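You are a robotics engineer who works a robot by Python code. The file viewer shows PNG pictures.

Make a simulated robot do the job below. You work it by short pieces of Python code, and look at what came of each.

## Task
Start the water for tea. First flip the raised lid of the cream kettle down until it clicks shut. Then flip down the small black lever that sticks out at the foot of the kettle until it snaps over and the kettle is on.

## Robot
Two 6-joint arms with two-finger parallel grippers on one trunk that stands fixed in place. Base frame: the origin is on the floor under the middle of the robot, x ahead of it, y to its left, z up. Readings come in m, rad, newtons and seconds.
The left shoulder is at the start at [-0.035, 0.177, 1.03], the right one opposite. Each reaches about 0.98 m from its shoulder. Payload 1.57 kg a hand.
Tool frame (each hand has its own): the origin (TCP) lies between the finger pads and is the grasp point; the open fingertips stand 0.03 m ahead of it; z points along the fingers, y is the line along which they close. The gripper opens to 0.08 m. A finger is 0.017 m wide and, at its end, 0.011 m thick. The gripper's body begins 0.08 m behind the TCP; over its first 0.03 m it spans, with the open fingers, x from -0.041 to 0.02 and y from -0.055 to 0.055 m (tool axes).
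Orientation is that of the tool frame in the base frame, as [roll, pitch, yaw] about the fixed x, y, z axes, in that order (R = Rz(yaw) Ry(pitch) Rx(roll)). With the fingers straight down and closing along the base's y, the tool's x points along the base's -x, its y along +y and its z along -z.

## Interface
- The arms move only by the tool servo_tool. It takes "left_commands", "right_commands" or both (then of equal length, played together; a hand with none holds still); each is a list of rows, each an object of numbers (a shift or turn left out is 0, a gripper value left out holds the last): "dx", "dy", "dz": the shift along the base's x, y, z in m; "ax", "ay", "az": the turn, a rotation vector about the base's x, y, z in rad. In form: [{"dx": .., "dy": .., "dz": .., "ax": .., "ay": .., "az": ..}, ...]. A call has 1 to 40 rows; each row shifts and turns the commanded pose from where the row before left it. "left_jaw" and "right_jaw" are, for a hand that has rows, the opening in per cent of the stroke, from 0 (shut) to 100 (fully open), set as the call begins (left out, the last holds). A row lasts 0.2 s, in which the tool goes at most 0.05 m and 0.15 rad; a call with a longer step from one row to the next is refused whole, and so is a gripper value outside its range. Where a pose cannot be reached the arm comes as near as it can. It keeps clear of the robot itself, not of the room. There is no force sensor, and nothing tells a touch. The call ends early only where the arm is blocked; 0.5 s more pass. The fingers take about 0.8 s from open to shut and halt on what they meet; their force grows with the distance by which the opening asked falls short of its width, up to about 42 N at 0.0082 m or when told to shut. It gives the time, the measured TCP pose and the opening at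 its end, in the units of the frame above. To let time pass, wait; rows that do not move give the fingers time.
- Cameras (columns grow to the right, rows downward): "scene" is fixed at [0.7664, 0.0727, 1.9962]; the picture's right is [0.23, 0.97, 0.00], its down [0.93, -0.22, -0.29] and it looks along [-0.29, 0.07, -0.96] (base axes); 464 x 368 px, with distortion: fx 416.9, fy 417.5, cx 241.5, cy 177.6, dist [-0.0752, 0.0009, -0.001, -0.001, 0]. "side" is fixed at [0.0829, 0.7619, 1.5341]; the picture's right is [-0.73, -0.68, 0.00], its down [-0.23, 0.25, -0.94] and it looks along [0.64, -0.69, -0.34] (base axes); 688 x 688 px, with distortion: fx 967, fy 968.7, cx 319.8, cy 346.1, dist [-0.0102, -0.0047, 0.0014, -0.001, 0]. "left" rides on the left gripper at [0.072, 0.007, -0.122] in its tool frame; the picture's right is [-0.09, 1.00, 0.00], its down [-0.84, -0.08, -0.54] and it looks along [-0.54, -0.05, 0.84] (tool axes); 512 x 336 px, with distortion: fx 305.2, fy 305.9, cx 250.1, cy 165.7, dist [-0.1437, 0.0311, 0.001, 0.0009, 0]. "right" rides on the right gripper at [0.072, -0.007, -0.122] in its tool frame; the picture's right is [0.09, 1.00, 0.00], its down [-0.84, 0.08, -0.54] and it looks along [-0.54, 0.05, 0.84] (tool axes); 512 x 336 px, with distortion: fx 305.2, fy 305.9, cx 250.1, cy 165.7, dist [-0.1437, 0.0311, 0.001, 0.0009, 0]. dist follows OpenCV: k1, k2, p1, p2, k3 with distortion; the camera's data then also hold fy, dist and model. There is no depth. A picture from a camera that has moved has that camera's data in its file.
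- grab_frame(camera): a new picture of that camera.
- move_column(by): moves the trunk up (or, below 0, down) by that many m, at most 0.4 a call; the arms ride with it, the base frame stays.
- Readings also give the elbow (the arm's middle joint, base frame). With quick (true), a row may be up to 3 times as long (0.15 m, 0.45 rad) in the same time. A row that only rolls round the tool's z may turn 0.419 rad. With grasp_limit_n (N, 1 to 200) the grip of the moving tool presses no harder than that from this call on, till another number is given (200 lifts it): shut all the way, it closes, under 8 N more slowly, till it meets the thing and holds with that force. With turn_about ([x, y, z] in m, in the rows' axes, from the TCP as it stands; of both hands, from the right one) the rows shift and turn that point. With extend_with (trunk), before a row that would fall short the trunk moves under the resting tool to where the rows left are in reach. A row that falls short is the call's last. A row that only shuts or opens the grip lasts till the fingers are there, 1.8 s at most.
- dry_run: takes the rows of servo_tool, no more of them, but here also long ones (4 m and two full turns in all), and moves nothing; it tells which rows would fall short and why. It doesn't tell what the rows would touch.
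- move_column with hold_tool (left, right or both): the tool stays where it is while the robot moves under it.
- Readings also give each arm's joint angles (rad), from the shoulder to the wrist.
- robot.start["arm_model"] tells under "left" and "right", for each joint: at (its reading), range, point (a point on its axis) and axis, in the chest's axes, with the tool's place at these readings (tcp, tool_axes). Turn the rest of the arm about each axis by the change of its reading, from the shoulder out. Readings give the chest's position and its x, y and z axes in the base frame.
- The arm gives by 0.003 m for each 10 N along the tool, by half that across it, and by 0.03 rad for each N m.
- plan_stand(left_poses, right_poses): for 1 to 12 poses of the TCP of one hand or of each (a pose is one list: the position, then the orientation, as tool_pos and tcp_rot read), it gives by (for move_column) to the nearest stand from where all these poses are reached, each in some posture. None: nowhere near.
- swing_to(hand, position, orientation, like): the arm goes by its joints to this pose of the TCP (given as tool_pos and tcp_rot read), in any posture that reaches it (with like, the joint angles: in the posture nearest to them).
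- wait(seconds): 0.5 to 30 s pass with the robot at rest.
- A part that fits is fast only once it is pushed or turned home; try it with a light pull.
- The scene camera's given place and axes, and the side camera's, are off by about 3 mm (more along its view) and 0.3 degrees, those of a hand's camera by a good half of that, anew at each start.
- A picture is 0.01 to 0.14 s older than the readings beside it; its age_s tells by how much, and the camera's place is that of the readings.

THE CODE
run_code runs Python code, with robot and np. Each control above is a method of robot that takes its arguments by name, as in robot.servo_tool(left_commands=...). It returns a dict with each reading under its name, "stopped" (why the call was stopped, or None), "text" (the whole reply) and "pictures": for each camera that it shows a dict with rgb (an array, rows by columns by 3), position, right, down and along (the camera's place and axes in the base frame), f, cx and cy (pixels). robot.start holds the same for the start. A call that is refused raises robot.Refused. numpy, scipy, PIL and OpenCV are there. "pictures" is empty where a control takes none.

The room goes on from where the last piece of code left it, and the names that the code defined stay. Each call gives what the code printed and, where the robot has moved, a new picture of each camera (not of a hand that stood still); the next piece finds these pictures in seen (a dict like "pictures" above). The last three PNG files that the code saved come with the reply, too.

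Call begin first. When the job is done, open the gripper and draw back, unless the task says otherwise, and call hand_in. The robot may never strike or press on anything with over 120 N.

Request:
begin()

```text
The code runs in /workdir/runs/start0.
time: 0.0
left_tool_pos: [0.4004, 0.3652, 1.3145]
left_tcp_rot: [-3.141, 0.001, 3.141]
left_opening: 0.0801
left_joint angles: [0.457, 0.276, 0.0, 0.82, 0.045, 1.48, -0.459]
left_elbow: [0.0836, 0.2171, 1.3509]
right_tool_pos: [0.2823, -0.0476, 1.3837]
right_tcp_rot: [-3.141, 0.0, 3.142]
right_opening: 0.0799
right_joint angles: [-0.464, 0.016, 0.0, 0.613, -0.045, 1.48, 0.466]
right_elbow: [0.0055, -0.1751, 1.3729]
trunk travel left (down, up): [-0.309, 0.019]
chest position: [-0.0645, 0.0005, 1.0332]
chest axes: [[0.9949, 0.0, -0.1013], [0.0, 1.0, 0.0], [0.1013, 0.0, 0.9949]]
at 0 s; pictures: scene, right, left, side
```

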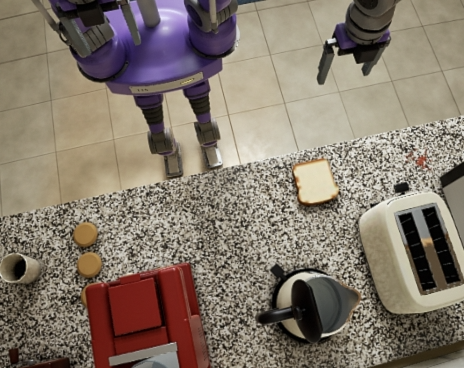

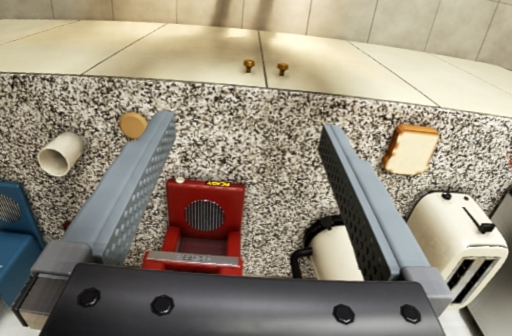

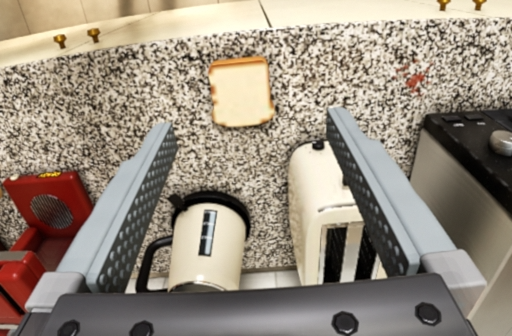

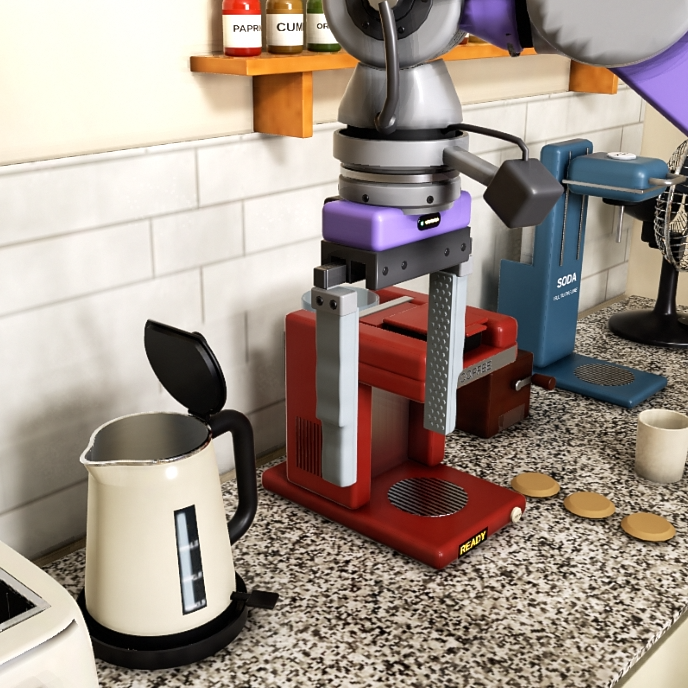

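```python
import cv2, json
from PIL import Image
P=robot.start['pictures']
for k,v in P.items():
    print(k,{a:(b if a!='rgb' else b.shape) for a,b in v.items()})
print(robot.start.keys())
print(robot.start['arm_model'])
def crop(p,x0,y0,x1,y1,s,name,grid=True):
    im=p['rgb'][y0:y1,x0:x1]
    im=cv2.resize(np.ascontiguousarray(im),None,fx=s,fy=s,interpolation=cv2.INTER_CUBIC)
    if grid:
        step=10 if s>=6 else 20
        for x in range((x0//step+1)*step,x1,step):
            X=int((x-x0+0.5)*s); cv2.line(im,(X,0),(X,8),(0,255,0),1); cv2.putText(im,str(x),(X-12,20),0,0.35,(0,255,0),1)
        for y in range((y0//step+1)*step,y1,step):
            Y=int((y-y0+0.5)*s); cv2.line(im,(0,Y),(8,Y),(0,255,0),1); cv2.putText(im,str(y),(10,Y+4),0,0.35,(0,255,0),1)
    Image.fromarray(im).save(name)
crop(P['scene'],240,240,380,360,7,'a.png')
crop(P['side'],60,300,300,688,3,'b.png')
crop(P['left'],120,170,280,310,6,'c.png')
```

```text
scene {'position': array([0.7664, 0.0727, 1.9962]), 'right': array([0.2302, 0.9731, 0.    ]), 'down': array([ 0.9299, -0.22  , -0.2948]), 'along': array([-0.2869,  0.0679, -0.9556]), 'f': 416.9, 'cx': 241.5, 'cy': 177.6, 'fy': 417.5, 'dist': array([-0.0752,  0.0009, -0.001 , -0.001 ,  0.    ]), 'model': 'radial', 'age_s': 0.038, 'rgb': (368, 464, 3)}
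right {'position': array([ 0.2107, -0.0541,  1.5053]), 'right': array([-9.180e-02,  9.957e-01,  9.000e-04]), 'down': array([0.8363, 0.0766, 0.5428]), 'along': array([ 0.5405,  0.0505, -0.8398]), 'f': 305.2, 'cx': 250.1, 'cy': 165.7, 'fy': 305.9, 'dist': array([-0.1437,  0.0311,  0.001 ,  0.0009,  0.    ]), 'model': 'radial', 'age_s': 0.035, 'rgb': (336, 512, 3)}
left {'position': array([0.3272, 0.3723, 1.4363]), 'right': array([ 9.210e-02,  9.957e-01, -2.000e-04]), 'down': array([ 0.8368, -0.0773,  0.542 ]), 'along': array([ 0.5396, -0.0501, -0.8404]), 'f': 305.2, 'cx': 250.1, 'cy': 165.7, 'fy': 305.9, 'dist': array([-0.1437,  0.0311,  0.001 ,  0.0009,  0.    ]), 'model': 'radial', 'age_s': 0.041, 'rgb': (336, 512, 3)}
side {'position': array([0.0829, 0.7619, 1.5341]), 'right': array([-0.7315, -0.6818,  0.    ]), 'down': array([-0.2303,  0.2471, -0.9412]), 'along': array([ 0.6417, -0.6885, -0.3378]), 'f': 967.0, 'cx': 319.8, 'cy': 346.1, 'fy': 968.7, 'dist': array([-0.0102, -0.0047,  0.0014, -0.001 ,  0.    ]), 'model': 'radial', 'age_s': 0.038, 'rgb': (688, 688, 3)}
dict_keys(['stopped', 'text', 'time', 'left_tool_pos', 'left_tcp_rot', 'left_opening', 'left_joint angles', 'left_elbow', 'right_tool_pos', 'right_tcp_rot', 'right_opening', 'right_joint angles', 'right_elbow', 'trunk travel left (down, up)', 'chest position', 'chest axes', 'pictures', 'arm_model'])
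{'left': {'at': [0.45763, 0.27629, 0.0, 0.81978, 0.04503, 1.47969, -0.45972], 'range': [[-2.25147, 2.25147], [-0.90757, 1.46608], [0.0, 0.0], [0.48869, 2.9147], [-2.86234, 2.86234], [-2.00713, 2.00713], [-3.00197, 3.00197]], 'point': [[0.03, 0.1766, -0.1619], [0.03, 0.1766, 0.0], [0.0552, 0.189, 0.0991], [0.114, 0.2179, 0.3302], [0.3218, 0.3202, 0.5464], [0.4115, 0.3644, 0.5463], [0.4181, 0.3644, 0.4817]], 'axis': [[0.0, 0.0, 1.0], [0.0, 0.0, 0.0], [0.0, 0.0, 0.0], [0.0, 0.0, 0.0], [-0.8971, -0.4418, 0.0], [-0.4413, 0.8962, -0.045], [-0.1015, 0.0, 0.9948]], 'slides': [False, False, False, False, False, False, False], 'tcp': [0.4338, 0.3644, 0.3275], 'tool_axes': [[-0.9948, 0.0, -0.1015], [0.0, 1.0, 0.0], [0.1015, 0.0, -0.9948]]}, 'right': {'at': [-0.46373, 0.01588, 0.0, 0.61244, -0.04538, 1.47986, 0.46565], 'range': [[-2.25147, 2.25147], [-0.90757, 1.46608], [0.0, 0.0], [0.48869, 2.9147], [-2.86234, 2.86234], [-2.00713, 2.00713], [-3.00197, 3.00197]], 'point': [[0.03, -0.1766, -0.1619], [0.03, -0.1766, 0.0], [0.0315, -0.1758, 0.1029], [0.0349, -0.1741, 0.3432], [0.1978, -0.0927, 0.6024], [0.2872, -0.048, 0.6024], [0.2938, -0.048, 0.5377]], 'axis': [[0.0, 0.0, -1.0], [0.0, 0.0, 0.0], [0.0, 0.0, 0.0], [0.0, 0.0, 0.0], [0.8944, 0.4472, 0.0], [-0.4468, 0.8935, -0.0454], [0.1014, 0.0002, -0.9949]], 'slides': [False, False, False, False, False, False, False], 'tcp': [0.3095, -0.0479, 0.3835], 'tool_axes': [[-0.9948, -0.0001, -0.1014], [-0.0001, 1.0, 0.0002], [0.1014, 0.0002, -0.9949]]}}
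at 0 s; pictures: a.png, b.png, c.png
```

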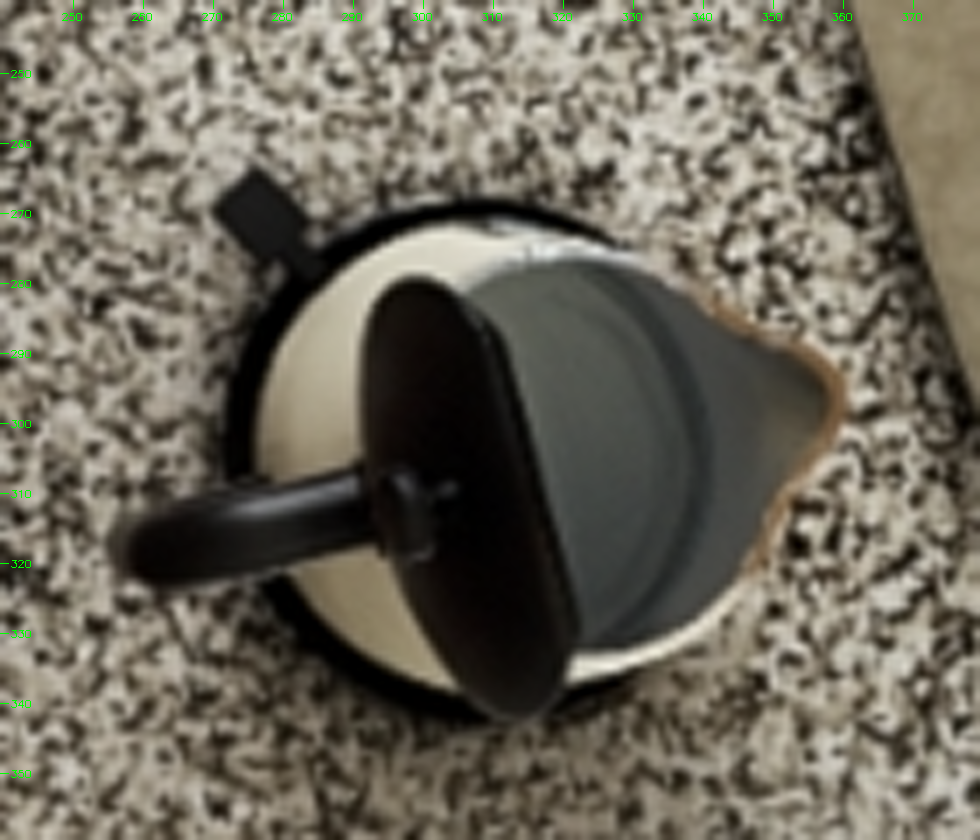

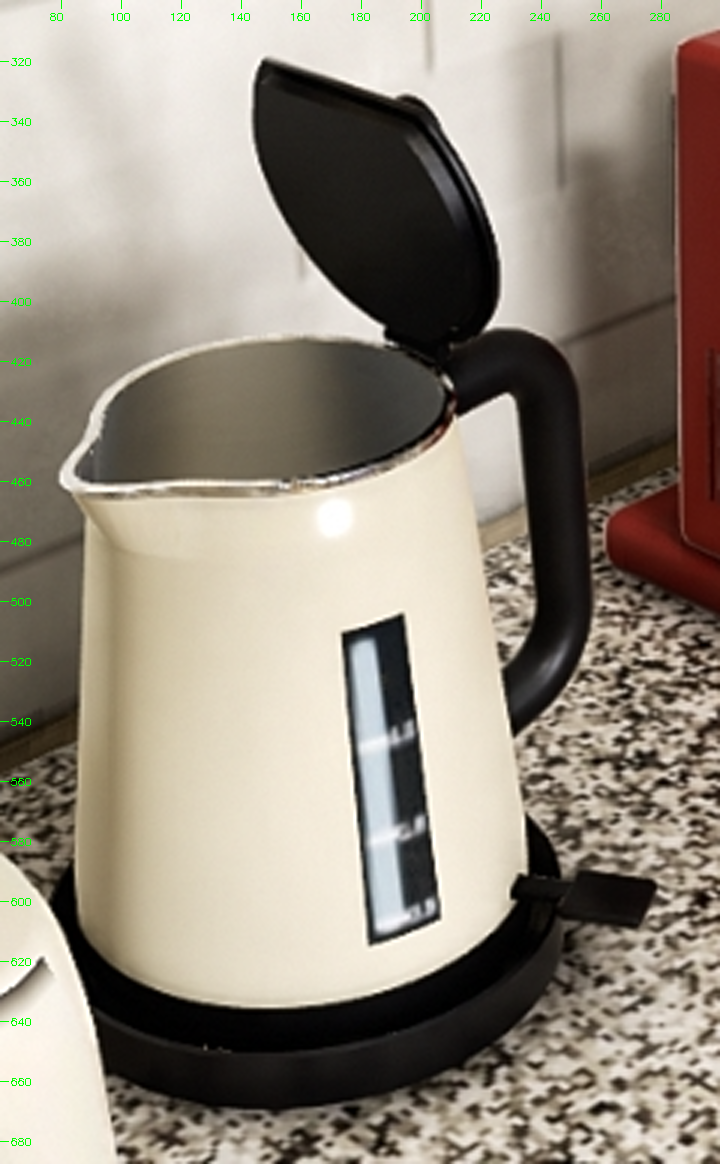

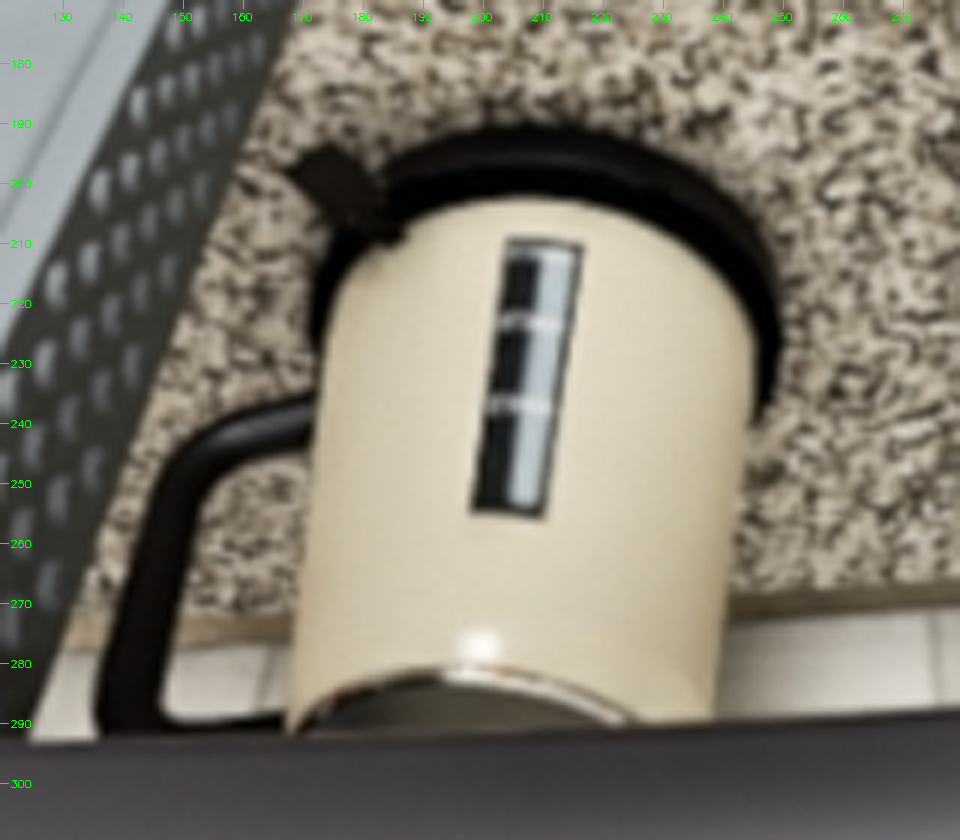

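```python
from scipy.spatial.transform import Rotation as Rot
from scipy.optimize import least_squares
np.set_printoptions(precision=4,suppress=True)
def K(p): return np.array([[p['f'],0,p['cx']],[0,p['fy'],p['cy']],[0,0,1.]])
def ray(p,u,v):
    n=cv2.undistortPoints(np.array([[[u,v]]],float),K(p),np.array(p['dist'],float))[0,0]
    d=n[0]*p['right']+n[1]*p['down']+p['along']; return p['position'],d/np.linalg.norm(d)
def proj(p,X):
    X=np.atleast_2d(X)-p['position']; C=np.stack([X@p['right'],X@p['down'],X@p['along']],1)
    return cv2.projectPoints(C,np.zeros(3),np.zeros(3),K(p),np.array(p['dist'],float))[0][:,0]
def tri(*obs):
    A=np.zeros((3,3));b=np.zeros(3)
    for p,u,v in obs:
        o,d=ray(p,u,v);M=np.eye(3)-np.outer(d,d);A+=M;b+=M@o
    X=np.linalg.solve(A,b)
    return X,[np.round(proj(p,X)[0]-[u,v],1) for p,u,v in obs]
def onz(p,u,v,z):
    o,d=ray(p,u,v);return o+d*(z-o[2])/d[2]
sc,sd,lf,rt=P['scene'],P['side'],P['left'],P['right']
print('lever tip A',tri((sc,276,263.5),(sd,273,607),(lf,174.5,193)))
print('lever tip B',tri((sc,270,269.5),(sd,278.5,593),(lf,167.5,198)))
print('lever root',tri((sd,231,595),(lf,185,209)))
print('spout',tri((sc,360,297),(sd,80,459)))
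print('lid corner far',tri((sc,322,330),(sd,148,319)))
print('lid corner near',tri((sc,310,286),(sd,197,337)))
print('window tl',tri((sd,174,510),(lf,210.5,256)))
print('window tr',tri((sd,194,504),(lf,198,255)))
print('window bl',tri((sd,183,614),(lf,217,210)))
print('window br',tri((sd,206,606),(lf,203.5,209)))
print('hinge',tri((sd,200,415),(sc,296,312)))
print('toast',tri((sc,292,166),(lf,209,63)),tri((sc,328,159),(lf,265,57)))
print('shelf',[onz(sd,191,58,z) for z in (1.3,1.35,1.4,1.45)])
```

```text
lever tip A (array([0.6897, 0.1813, 0.9505]), [array([1. , 0.2]), array([-0.4,  0.6]), array([-1.5, -0.3])])
lever tip B (array([0.7004, 0.1634, 0.9525]), [array([1.1, 0.1]), array([-0.7,  1.3]), array([-1.9,  0. ])])
lever root (array([0.7334, 0.1978, 0.9528]), [array([0.7, 0.5]), array([0.2, 0.4])])
spout (array([0.8088, 0.3124, 1.1252]), [array([0.9, 0.4]), array([2. , 0.3])])
lid corner far (array([0.841 , 0.201 , 1.2302]), [array([0.6, 0.3]), array([1.1, 0.2])])
lid corner near (array([0.7636, 0.2014, 1.2295]), [array([0.9, 0.4]), array([1.8, 0.2])])
window tl (array([0.7348, 0.265 , 1.0804]), [array([-0.4, -0.4]), array([-0.1, -0.3])])
window tr (array([0.732, 0.243, 1.079]), [array([-0.5, -0.5]), array([-0.1, -0.4])])
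window bl (array([0.7251, 0.2684, 0.9708]), [array([-0.1, -0.1]), array([-0. , -0.1])])
window br (array([0.7239, 0.2404, 0.9663]), [array([-0.2, -0.1]), array([-0. , -0.1])])
hinge (array([0.8031, 0.1744, 1.1279]), [array([-1.9, -0.1]), array([-0.9, -0.5])])
toast (array([0.4456, 0.2911, 0.9261]), [array([0.6, 0.2]), array([-0.9, -0.5])]) (array([0.4469, 0.3883, 0.9268]), [array([-1. , -0.2]), array([1.6, 0.7])])
shelf [array([ 3.3858, -1.9825,  1.3   ]), array([ 2.6804, -1.3963,  1.35  ]), array([ 1.9749, -0.8102,  1.4   ]), array([ 1.2695, -0.224 ,  1.45  ])]
at 0 s; pictures: none, as the robot has not moved
```

```python
print('back edge',onz(sc,400,362,0.91),onz(sc,455,348,0.91),onz(sd,60,552,0.91),onz(sd,240,478,0.91),onz(lf,270,269,0.91))
print('front edge',onz(sc,0,215,0.91),onz(sc,400,129,0.91))
def onx(p,u,v,x):
    o,d=ray(p,u,v);return o+d*(x-o[0])/d[0]
for x in (0.95,1.0): print('shelf',onx(sd,191,58,x),onx(sd,254,130,x))
def Rtool(zdir,ydir):
    z=np.array(zdir,float);z/=np.linalg.norm(z);y=np.array(ydir,float);y-=z*(y@z);y/=np.linalg.norm(y)
    return np.stack([np.cross(y,z),y,z],1)
def eul(R): return Rot.from_matrix(R).as_euler('xyz').tolist()
def Rof(e): return Rot.from_euler('xyz',e).as_matrix()
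state=dict(robot.start)
def rows_to(pos,R,hand='left',step=0.03,astep=0.1,p0=None,R0=None):
    p0=np.array(state[hand+'_tool_pos']) if p0 is None else np.array(p0); R0=Rof(state[hand+'_tcp_rot']) if R0 is None else R0
    d=np.array(pos)-p0; rv=Rot.from_matrix(R@R0.T).as_rotvec()
    n=int(max(1,np.ceil(np.linalg.norm(d)/step),np.ceil(np.linalg.norm(rv)/astep)))
    return [dict(dx=d[0]/n,dy=d[1]/n,dz=d[2]/n,ax=rv[0]/n,ay=rv[1]/n,az=rv[2]/n) for _ in range(n)]
for ang in (30,45,60,75):
    a=np.radians(ang)
    R=Rtool([np.sin(a),0,-np.cos(a)],[0,1,0])
    for pos in ([0.78,0.15,1.24],[0.78,0.26,1.15],[0.68,0.172,0.96]):
        r=robot.dry_run(left_commands=rows_to(pos,R))
        print(ang,pos,r['text'][:400])
```

```text
back edge [0.9921 0.4206 0.91  ] [0.9975 0.5675 0.91  ] [0.9989 0.2363 0.91  ] [ 0.9814 -0.04    0.91  ] [0.997  0.3637 0.91  ]
front edge [ 0.393 -0.514  0.91 ] [0.4035 0.6255 0.91  ]
shelf [0.95   0.0414 1.4726] [ 0.95   -0.0519  1.3852]
shelf [ 1.     -0.0001  1.4691] [ 1.     -0.0989  1.3767]
30 [0.78, 0.15, 1.24] left hand would fall short: row 7, 8, 9, 10, 11, 12, 13, 14, 15 (row 7: the arm can't take that pose from this posture; short by 0.011 m and 0.017 rad; no clear posture reaches the last pose from here; it does with the tool turned by [0.0, -0.524, 0.0] rad about the base axes; with extend_with the robot looks for a place from which the rows are in reach)
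30 [0.78, 0.26, 1.15] left hand would fall short: row 12, 13, 14, 15 (row 12: the arm is stretched; short by 0.02 m and 0.017 rad; no clear posture reaches the last pose from here; it does with the tool turned by [0.314, -0.367, 0.192] rad about the base axes; with extend_with the robot looks for a place from which the rows are in reach)
30 [0.68, 0.172, 0.96] every row is in reach
45 [0.78, 0.15, 1.24] left hand would fall short: row 14, 15 (row 14: the arm is stretched; short by 0.03 m and 0.052 rad; no clear posture reaches the last pose from here; it does with the tool turned by [0.0, -0.262, 0.0] rad about the base axes; with extend_with the robot looks for a place from which the rows are in reach)
45 [0.78, 0.26, 1.15] every row is in reach
45 [0.68, 0.172, 0.96] every row is in reach
60 [0.78, 0.15, 1.24] every row is in reach
60 [0.78, 0.26, 1.15] every row is in reach
60 [0.68, 0.172, 0.96] every row is in reach
75 [0.78, 0.15, 1.24] every row is in reach
75 [0.78, 0.26, 1.15] every row is in reach
75 [0.68, 0.172, 0.96] every row is in reach
at 0 s; pictures: scene, side
```

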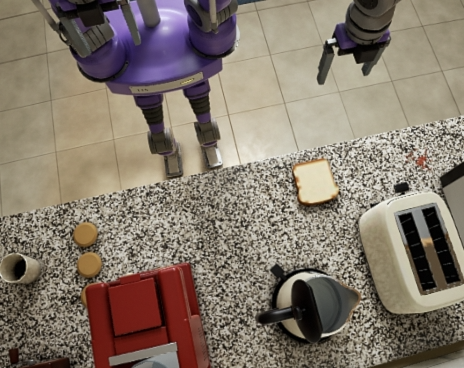

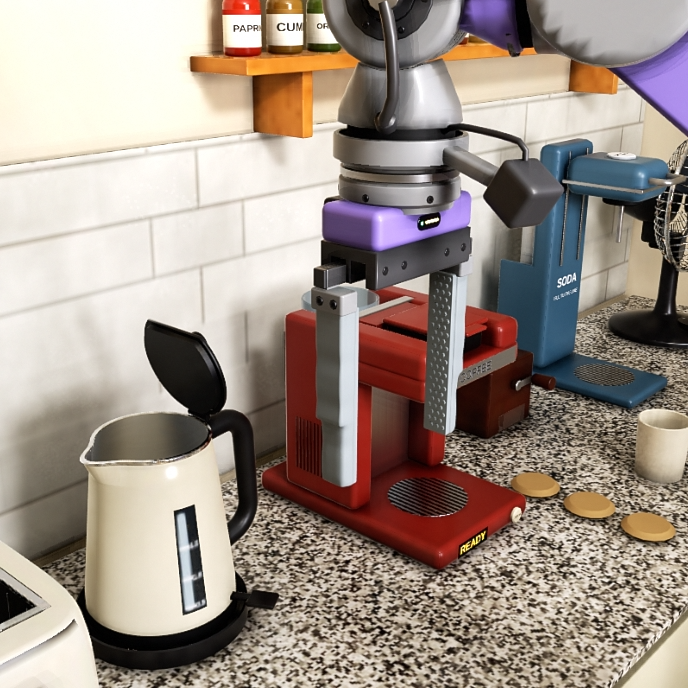

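```python
def tilt(ang,yaw=0):
    a=np.radians(ang)
    return Rot.from_euler('z',yaw,degrees=True).as_matrix()@Rtool([np.sin(a),0,-np.cos(a)],[0,1,0])
def go(pos,R,step=0.03,astep=0.1,**kw):
    global state
    r=robot.servo_tool(left_commands=rows_to(pos,R,step=step,astep=astep),**kw)
    state.update(r)
    print('stopped',r['stopped'],'pos',r['left_tool_pos'],'err',np.array(r['left_tool_pos'])-pos,'rot err',Rot.from_matrix(Rof(r['left_tcp_rot'])@R.T).as_rotvec(),'open',r['left_opening'])
    return r
R60=tilt(60)
r=go([0.62,0.19,1.26],R60)
print(r['text'])
```

```text
stopped None pos [0.6203, 0.1872, 1.2604] err [ 0.0003 -0.0028  0.0004] rot err [ 0.0028  0.0022 -0.0018] open 0.0801
time: 2.7
left_tool_pos: [0.6203, 0.1872, 1.2604]
left_tcp_rot: [3.136, 1.045, 3.135]
left_opening: 0.0801
left_joint angles: [0.024, 0.044, 0.0, 1.435, 0.056, 0.424, -0.066]
left_elbow: [0.0135, 0.1774, 1.3703]
right_tool_pos: [0.2825, -0.0476, 1.3837]
right_tcp_rot: [-3.141, 0.0, 3.142]
right_opening: 0.0799
right_joint angles: [-0.464, 0.016, 0.0, 0.613, -0.045, 1.48, 0.466]
right_elbow: [0.0055, -0.1751, 1.3729]
left joints allow a turn about the tool's z of: [2.967, -2.967]
trunk travel left (down, up): [-0.309, 0.019]
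chest position: [-0.0644, 0.0005, 1.0332]
chest axes: [[0.9948, 0.0, -0.1014], [0.0, 1.0, 0.0], [0.1014, 0.0, 0.9948]]
at 3 s; pictures: scene, left, side
```

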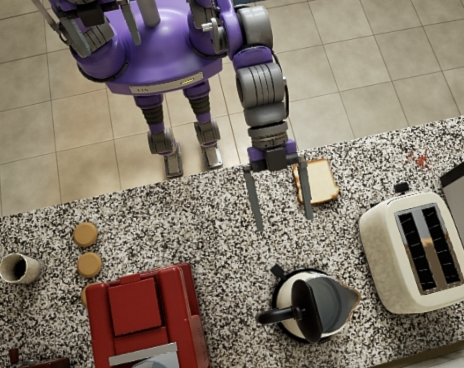

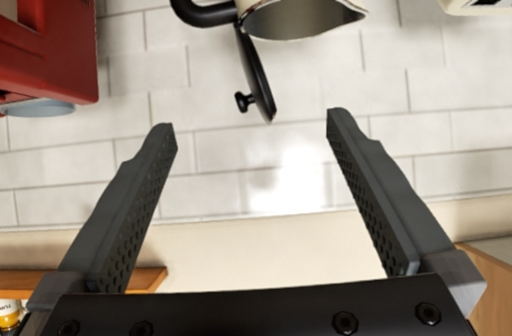

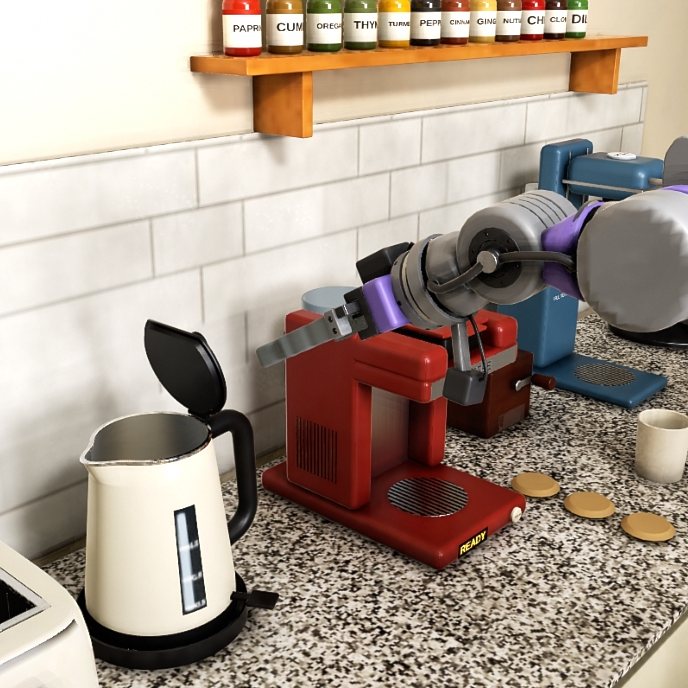

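```python
L1=seen['left']
r=go([0.64,0.20,1.17],R60)
L2=robot.grab_frame(camera='left')['pictures']['left']
crop(L1,160,0,380,140,5,'a.png')
crop(L2,140,50,380,240,5,'b.png')
```

```text
stopped None pos [0.6391, 0.2013, 1.1694] err [-0.0009  0.0013 -0.0006] rot err [ 0.0023 -0.0018 -0.0016] open 0.0801
at 4 s; pictures: scene, left, side, a.png, b.png
```

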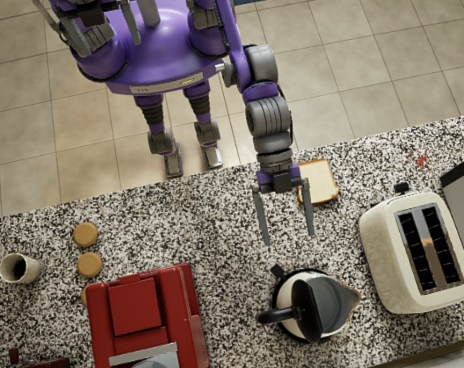

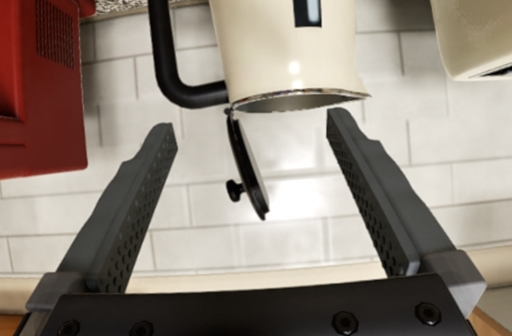

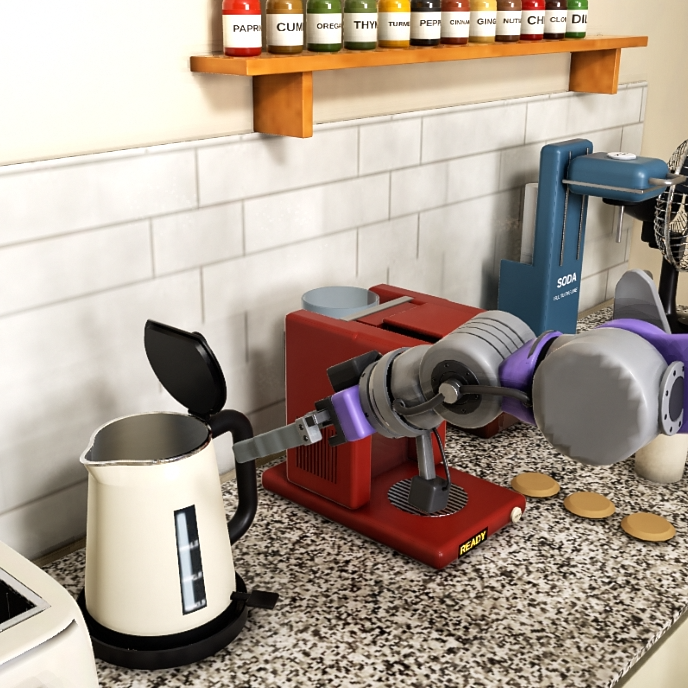

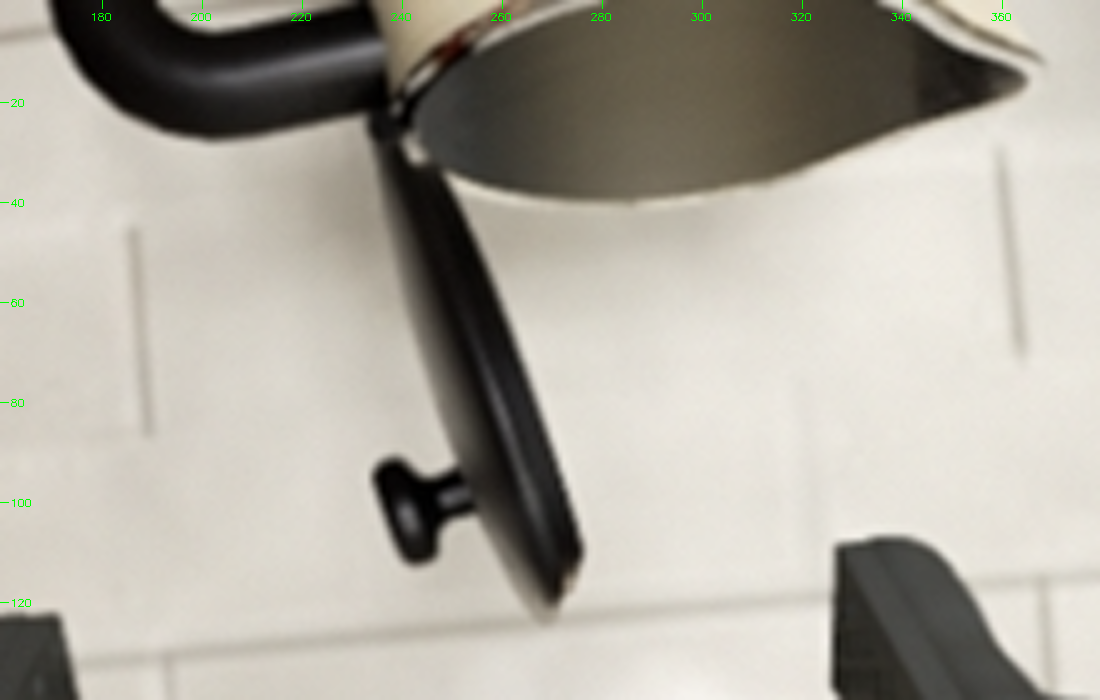

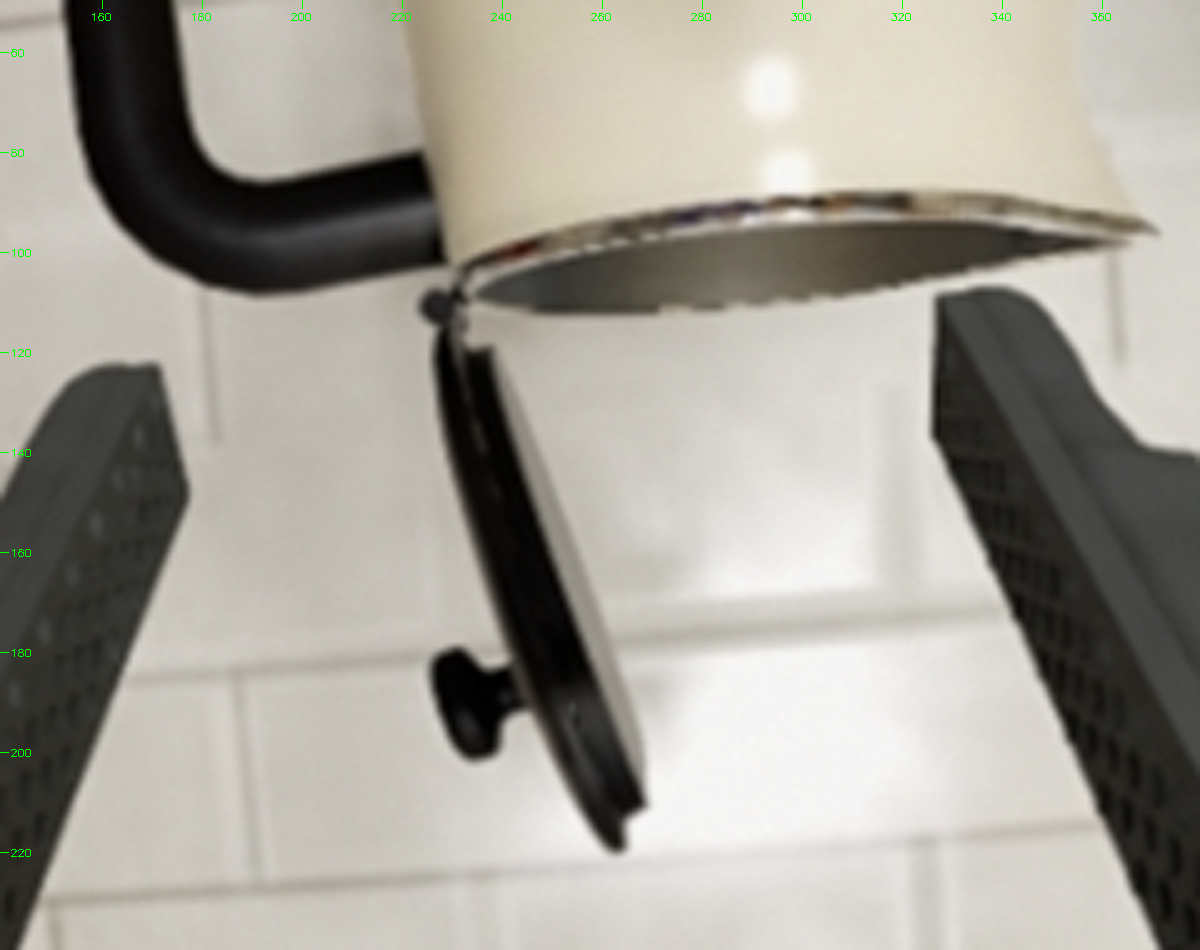

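```python
print('knob',tri((L1,240.5,102),(L2,232,190),(sc,297,313)))
print('knob2',tri((L1,240.5,102),(L2,232,190)))
print('hinge',tri((L1,236.5,24),(L2,227,110.5),(sd,200,415)))
print('hinge near end',tri((L1,236.5,24),(L2,227,110.5)))
print('spout',tri((L1,368,12),(L2,371.5,96),(sc,360,297),(sd,80,459)))
print('lid near corner',tri((L2,263,219.5),(sd,197,337),(L1,269,122)))
for n,(u,v) in dict(hinge=(227,110.5),knobtop=(228.5,191),knobhead=(232,190),knobroot=(245,187),knobA=(231,179),knobB=(235,201),rim=(233,108)).items(): print(n,onx(L2,u,v,0.803))
print('lid corner',onx(L2,263,219.5,0.765),onx(L2,269,210,0.767))
```

```text
knob (array([0.8036, 0.1711, 1.2048]), [array([-1.6, -0.2]), array([-1.3,  0.1]), array([ 1.7, -0.2])])
knob2 (array([0.8047, 0.1725, 1.205 ]), [array([-0.2,  0. ]), array([0.2, 0. ])])
hinge (array([0.7993, 0.1748, 1.1253]), [array([-0.5,  3. ]), array([0.2, 0.4]), array([0.4, 3.4])])
hinge near end (array([0.7892, 0.176 , 1.1263]), [array([-0.2,  0. ]), array([0.2, 0. ])])
spout (array([0.806 , 0.3166, 1.1216]), [array([-1.7,  4.1]), array([-4.7,  0.9]), array([ 1.9, -1.5]), array([0.3, 6.1])])
lid near corner (array([0.7667, 0.2014, 1.2301]), [array([-1.1,  1.3]), array([-0.4, -1.2]), array([ 0.9, -2.4])])
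hinge [0.803  0.1742 1.1244]
knobtop [0.803  0.1689 1.2055]
knobhead [0.803  0.1726 1.2048]
knobroot [0.803  0.186  1.2027]
knobA [0.803  0.1725 1.1935]
knobB [0.803  0.1747 1.2162]
rim [0.803  0.1805 1.1224]
lid corner [0.765  0.2025 1.2286] [0.767  0.2085 1.2208]
at 4 s; pictures: none, as the robot has not moved
```

```python
RL=tilt(65)
Bt=np.array([0.0085,0,0.03])
def tcpB(B,R): return np.array(B)-R@Bt
def curB(): return np.array(state['left_tool_pos'])+Rof(state['left_tcp_rot'])@Bt
r=go([0.66,0.14,1.225],RL,left_jaw=0)
tgt=tcpB([0.807,0.14,1.202],RL)
print(robot.dry_run(left_commands=rows_to(tgt,RL))['text'])
r=go(tgt,RL,step=0.015)
print(curB())
```

```text
stopped None pos [0.6613, 0.1401, 1.2257] err [0.0013 0.0001 0.0007] rot err [-0.0062  0.0044  0.0044] open 0.0002
every row is in reach
stopped None pos [0.7836, 0.1424, 1.221] err [ 0.0002  0.0024 -0.0014] rot err [ 0.0015 -0.0055  0.0017] open 0.0002
[0.8073 0.1425 1.2007]
at 7 s; pictures: scene, left, side
```

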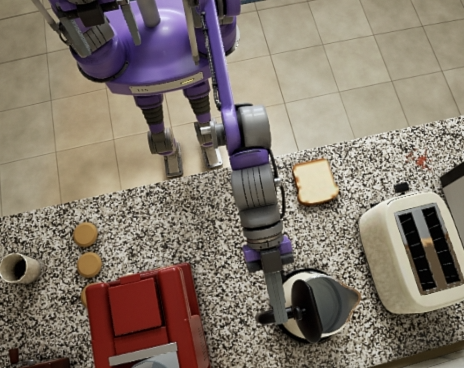

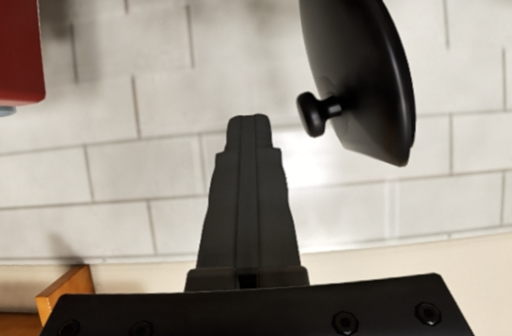

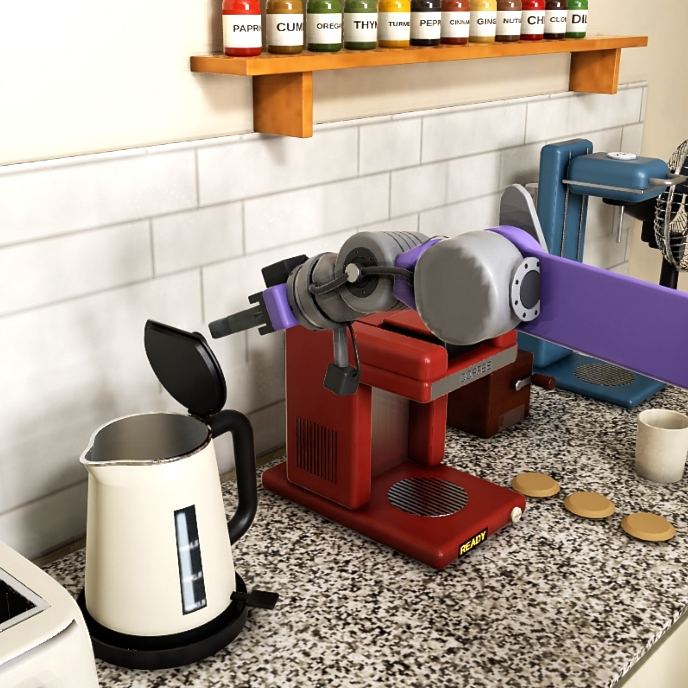

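```python
L3=seen['left']
print('knob',tri((L1,240.5,102),(L2,232,190),(L3,311,114)), proj(L3,curB()))
H=np.array([0.175,1.125])
def Bof(deg,x=0.806):
    th=np.radians(deg); e=np.array([np.cos(th),np.sin(th)]); n=np.array([-np.sin(th),np.cos(th)])
    t=np.interp(deg,[0,25,77],[0.009,0.002,-0.003])
    c=H+(0.077+t)*e+0.024*n
    return np.array([x,c[0]-0.010,c[1]])
def path(points,R,**kw):
    global state
    rows=[];p0=None;R0=None
    for p in points:
        rows+=rows_to(p,R,step=0.008,p0=p0,R0=R0);p0=p;R0=R
    r=robot.servo_tool(left_commands=rows,**kw);state.update(r)
    print('stopped',r['stopped'],'err',np.array(r['left_tool_pos'])-points[-1],'rot err',Rot.from_matrix(Rof(r['left_tcp_rot'])@R.T).as_rotvec(),'B',curB())
    return r
r=path([tcpB(Bof(d),RL) for d in range(80,39,-5)],RL)
```

```text
knob (array([0.7953, 0.1742, 1.2051]), [array([ 0.7, -1.5]), array([0.8, 1.2]), array([-3.2,  0.8])]) [[244.4393 112.036 ]]
stopped None err [-0.0013 -0.0017  0.0016] rot err [ 0.0015 -0.0075 -0.0003] B [0.8048 0.2073 1.195 ]
at 10 s; pictures: scene, left, side
```

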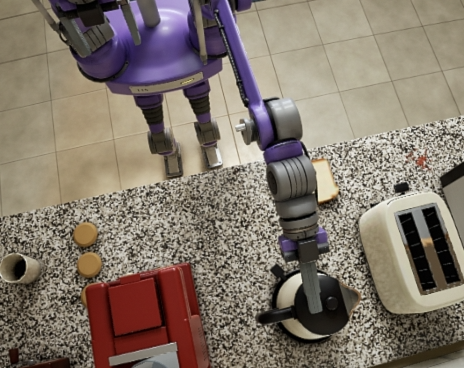

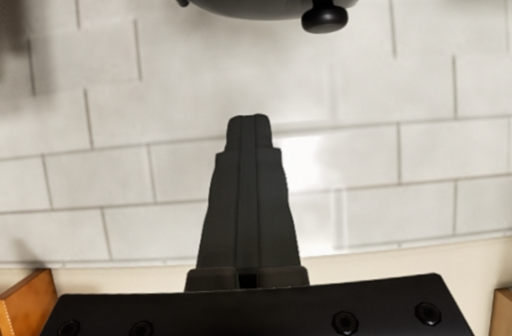

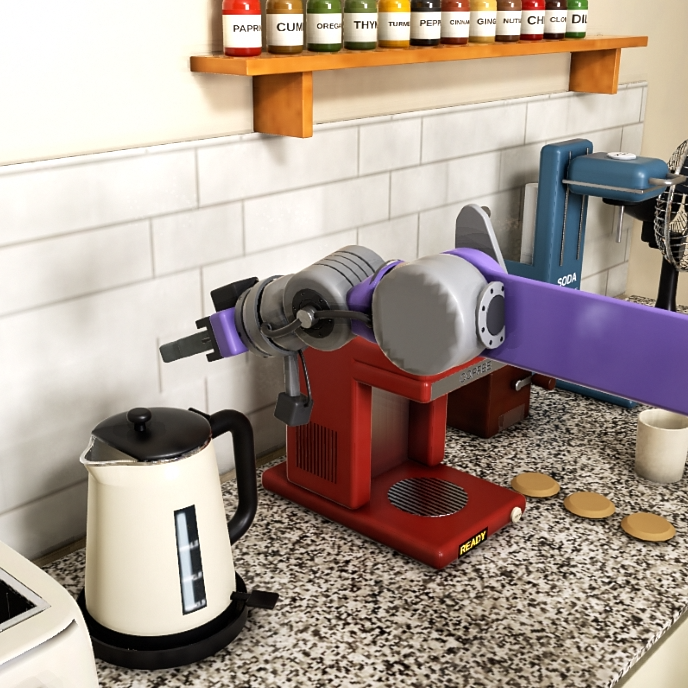

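```python
S1=seen['side'];L4=seen['left'];C1=seen['scene']
print('knob',tri((S1,139.5,414),(L4,325,20)))
r=go(tcpB([0.803,0.25,1.168],RL),RL,step=0.01)
L5=robot.grab_frame(camera='left')['pictures']['left']
crop(S1,70,390,260,490,6,'a.png')
crop(L5,90,0,400,140,4,'b.png')
```

```text
knob (array([0.7976, 0.2514, 1.1531]), [array([0.2, 2.2]), array([-0.9,  4.4])])
stopped None pos [0.7803, 0.2502, 1.1873] err [ 0.0009  0.0002 -0.0011] rot err [ 0.0024  0.0025 -0.0025] open 0.0002
at 11 s; pictures: scene, left, side, a.png, b.png
```

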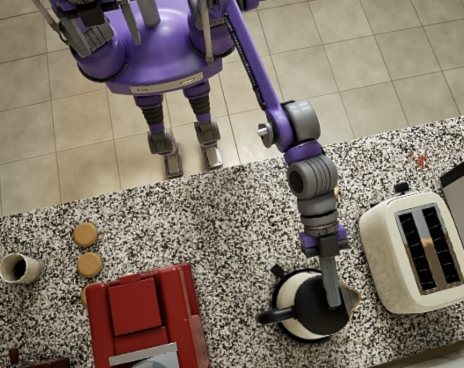

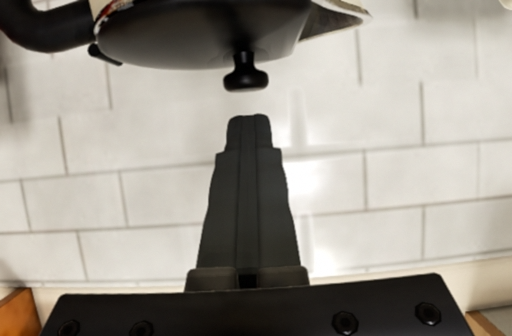

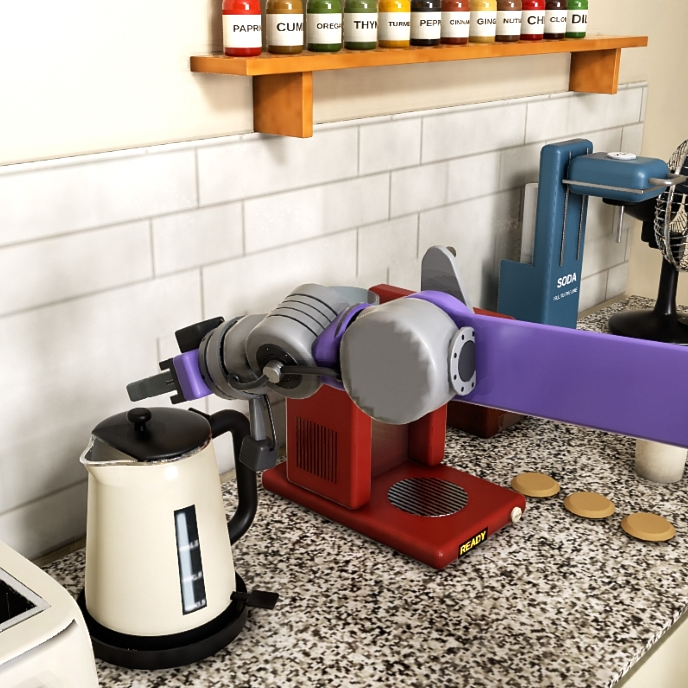

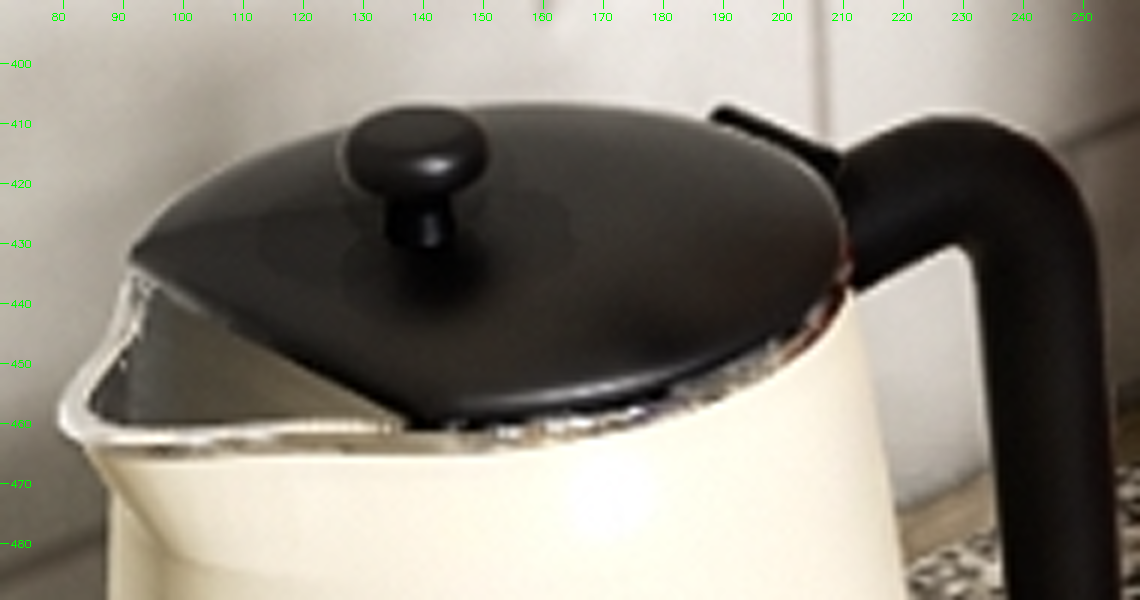

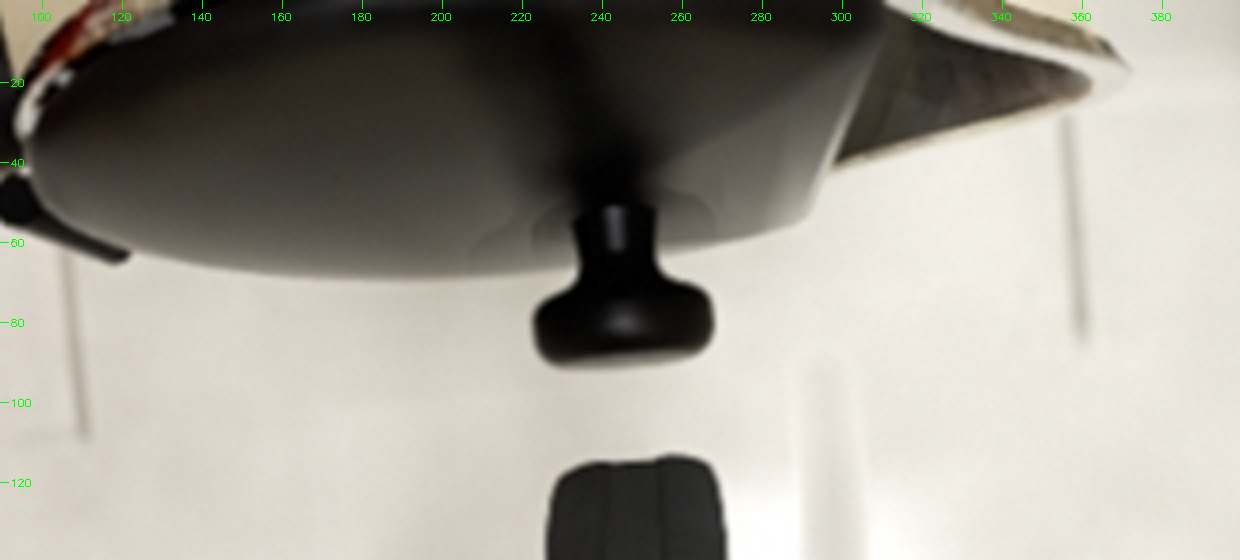

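```python
print('knob top',tri((S1,139.5,412),(L5,245.5,89)),onx(L5,245.5,89,0.80))
log=[]
for z in (1.160,1.156,1.153,1.150):
    r=go(tcpB([0.802,0.25,z],RL),RL,step=0.004)
    print(z,curB())
    log.append((robot.grab_frame(camera='side')['pictures']['side'],robot.grab_frame(camera='left')['pictures']['left']))
def sheet(log,name,box=(70,380,230,480),box2=(150,0,380,150)):
    a=np.hstack([cv2.resize(np.ascontiguousarray(s['rgb'][box[1]:box[3],box[0]:box[2]]),(400,250),interpolation=cv2.INTER_CUBIC) for s,l in log])
    b=np.hstack([cv2.resize(np.ascontiguousarray(l['rgb'][box2[1]:box2[3],box2[0]:box2[2]]),(400,260),interpolation=cv2.INTER_CUBIC) for s,l in log])
    Image.fromarray(np.vstack([a,b])).save(name)
sheet(log,'a.png')
```

```text
knob top (array([0.7993, 0.2503, 1.1561]), [array([-0.2,  0.5]), array([-0.4,  0.9])]) [0.8    0.2506 1.1556]
stopped None pos [0.7781, 0.2501, 1.1793] err [-0.0003  0.0001 -0.0011] rot err [-0.0049  0.0044  0.0011] open 0.0002
1.16 [0.8016 0.25   1.1588]
stopped None pos [0.7787, 0.2506, 1.1767] err [0.0003 0.0006 0.0003] rot err [ 0.0024  0.0035 -0.0015] open 0.0002
1.156 [0.8022 0.2506 1.1562]
stopped None pos [0.7789, 0.2496, 1.1755] err [ 0.0005 -0.0004  0.0021] rot err [ 0.0007 -0.0075 -0.0031] open 0.0002
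1.153 [0.8026 0.2495 1.1553]
stopped None pos [0.7751, 0.2518, 1.174] err [-0.0033  0.0018  0.0036] rot err [-0.0019 -0.0095 -0.0006] open 0.0002
1.15 [0.7989 0.2517 1.1538]
at 14 s; pictures: scene, left, side, a.png
```

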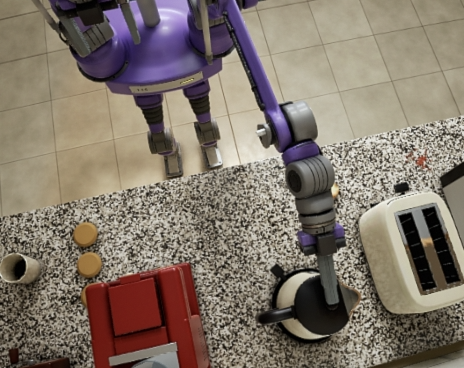

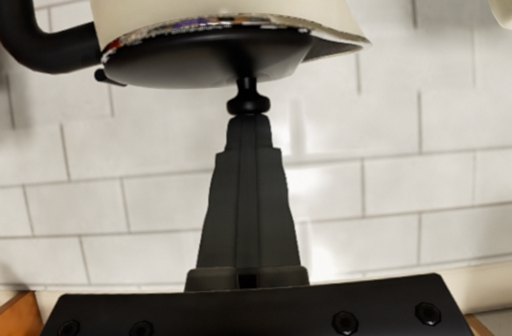

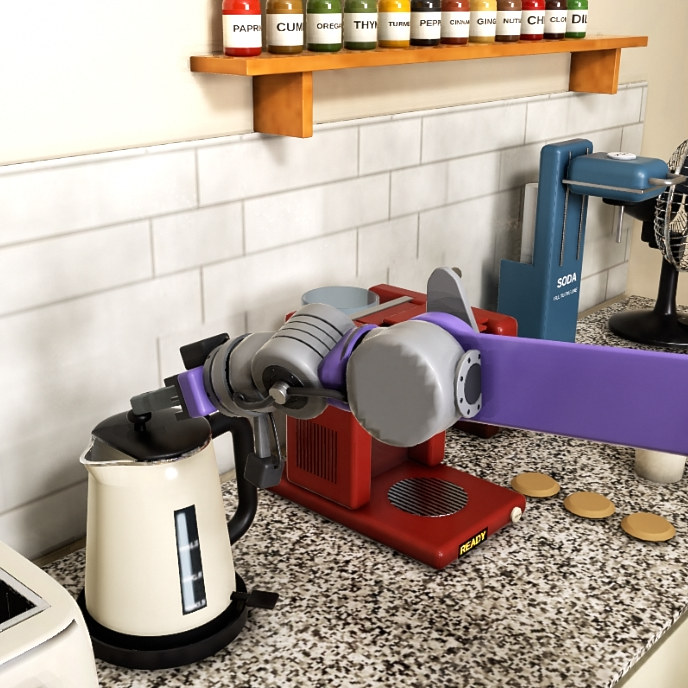

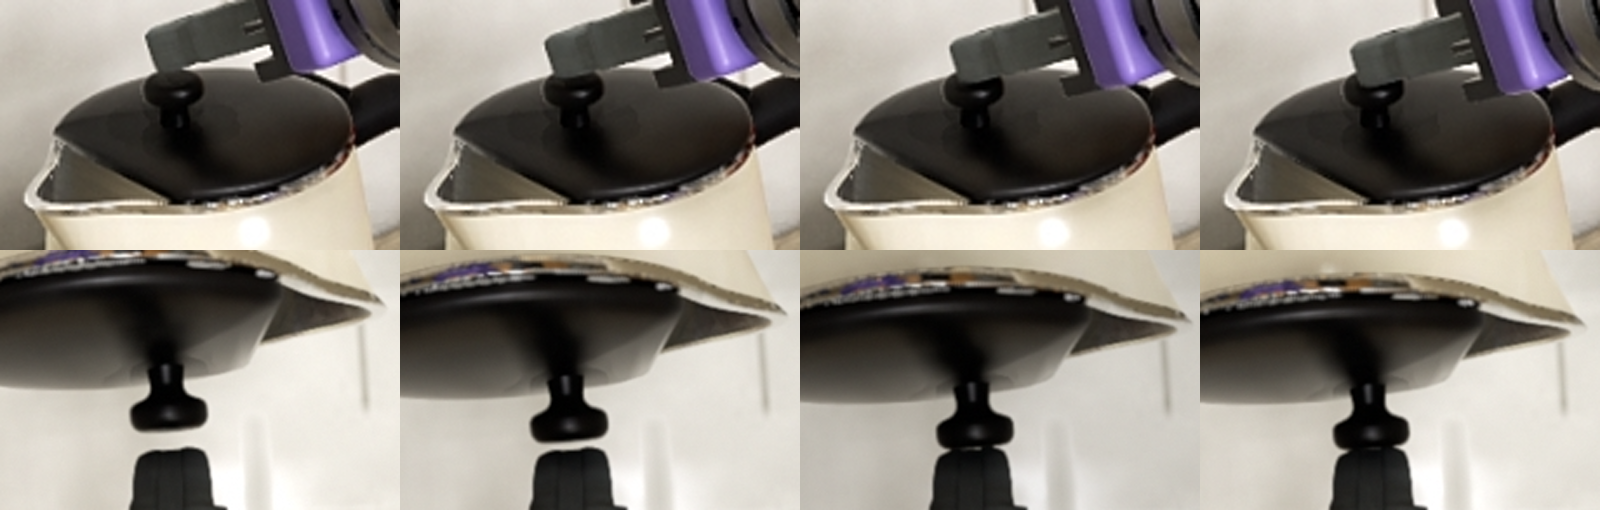

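```python
L6=seen['left'];S2=seen['side']
crop(L6,80,0,390,130,5,'a.png')
crop(S2,70,390,260,490,6,'b.png')
print(r['text'])
```

```text
time: 13.9
left_tool_pos: [0.7751, 0.2518, 1.174]
left_tcp_rot: [-3.137, 1.144, -3.138]
left_opening: 0.0002
left_joint angles: [0.126, 0.529, 0.0, 1.574, 0.353, 0.351, -0.372]
left_elbow: [0.1649, 0.1981, 1.3056]
right_tool_pos: [0.2817, -0.0489, 1.383]
right_tcp_rot: [-3.141, 0.001, 3.142]
right_opening: 0.0799
right_joint angles: [-0.464, 0.014, 0.0, 0.616, -0.045, 1.48, 0.466]
right_elbow: [0.0061, -0.1739, 1.3709]
left joints allow a turn about the tool's z of: [2.618, -3.316]
trunk travel left (down, up): [-0.309, 0.019]
chest position: [-0.0654, -0.0009, 1.0328]
chest axes: [[0.995, 0.0001, -0.0997], [0.0, 1.0, 0.0004], [0.0997, -0.0004, 0.995]]
at 14 s; pictures: a.png, b.png
```

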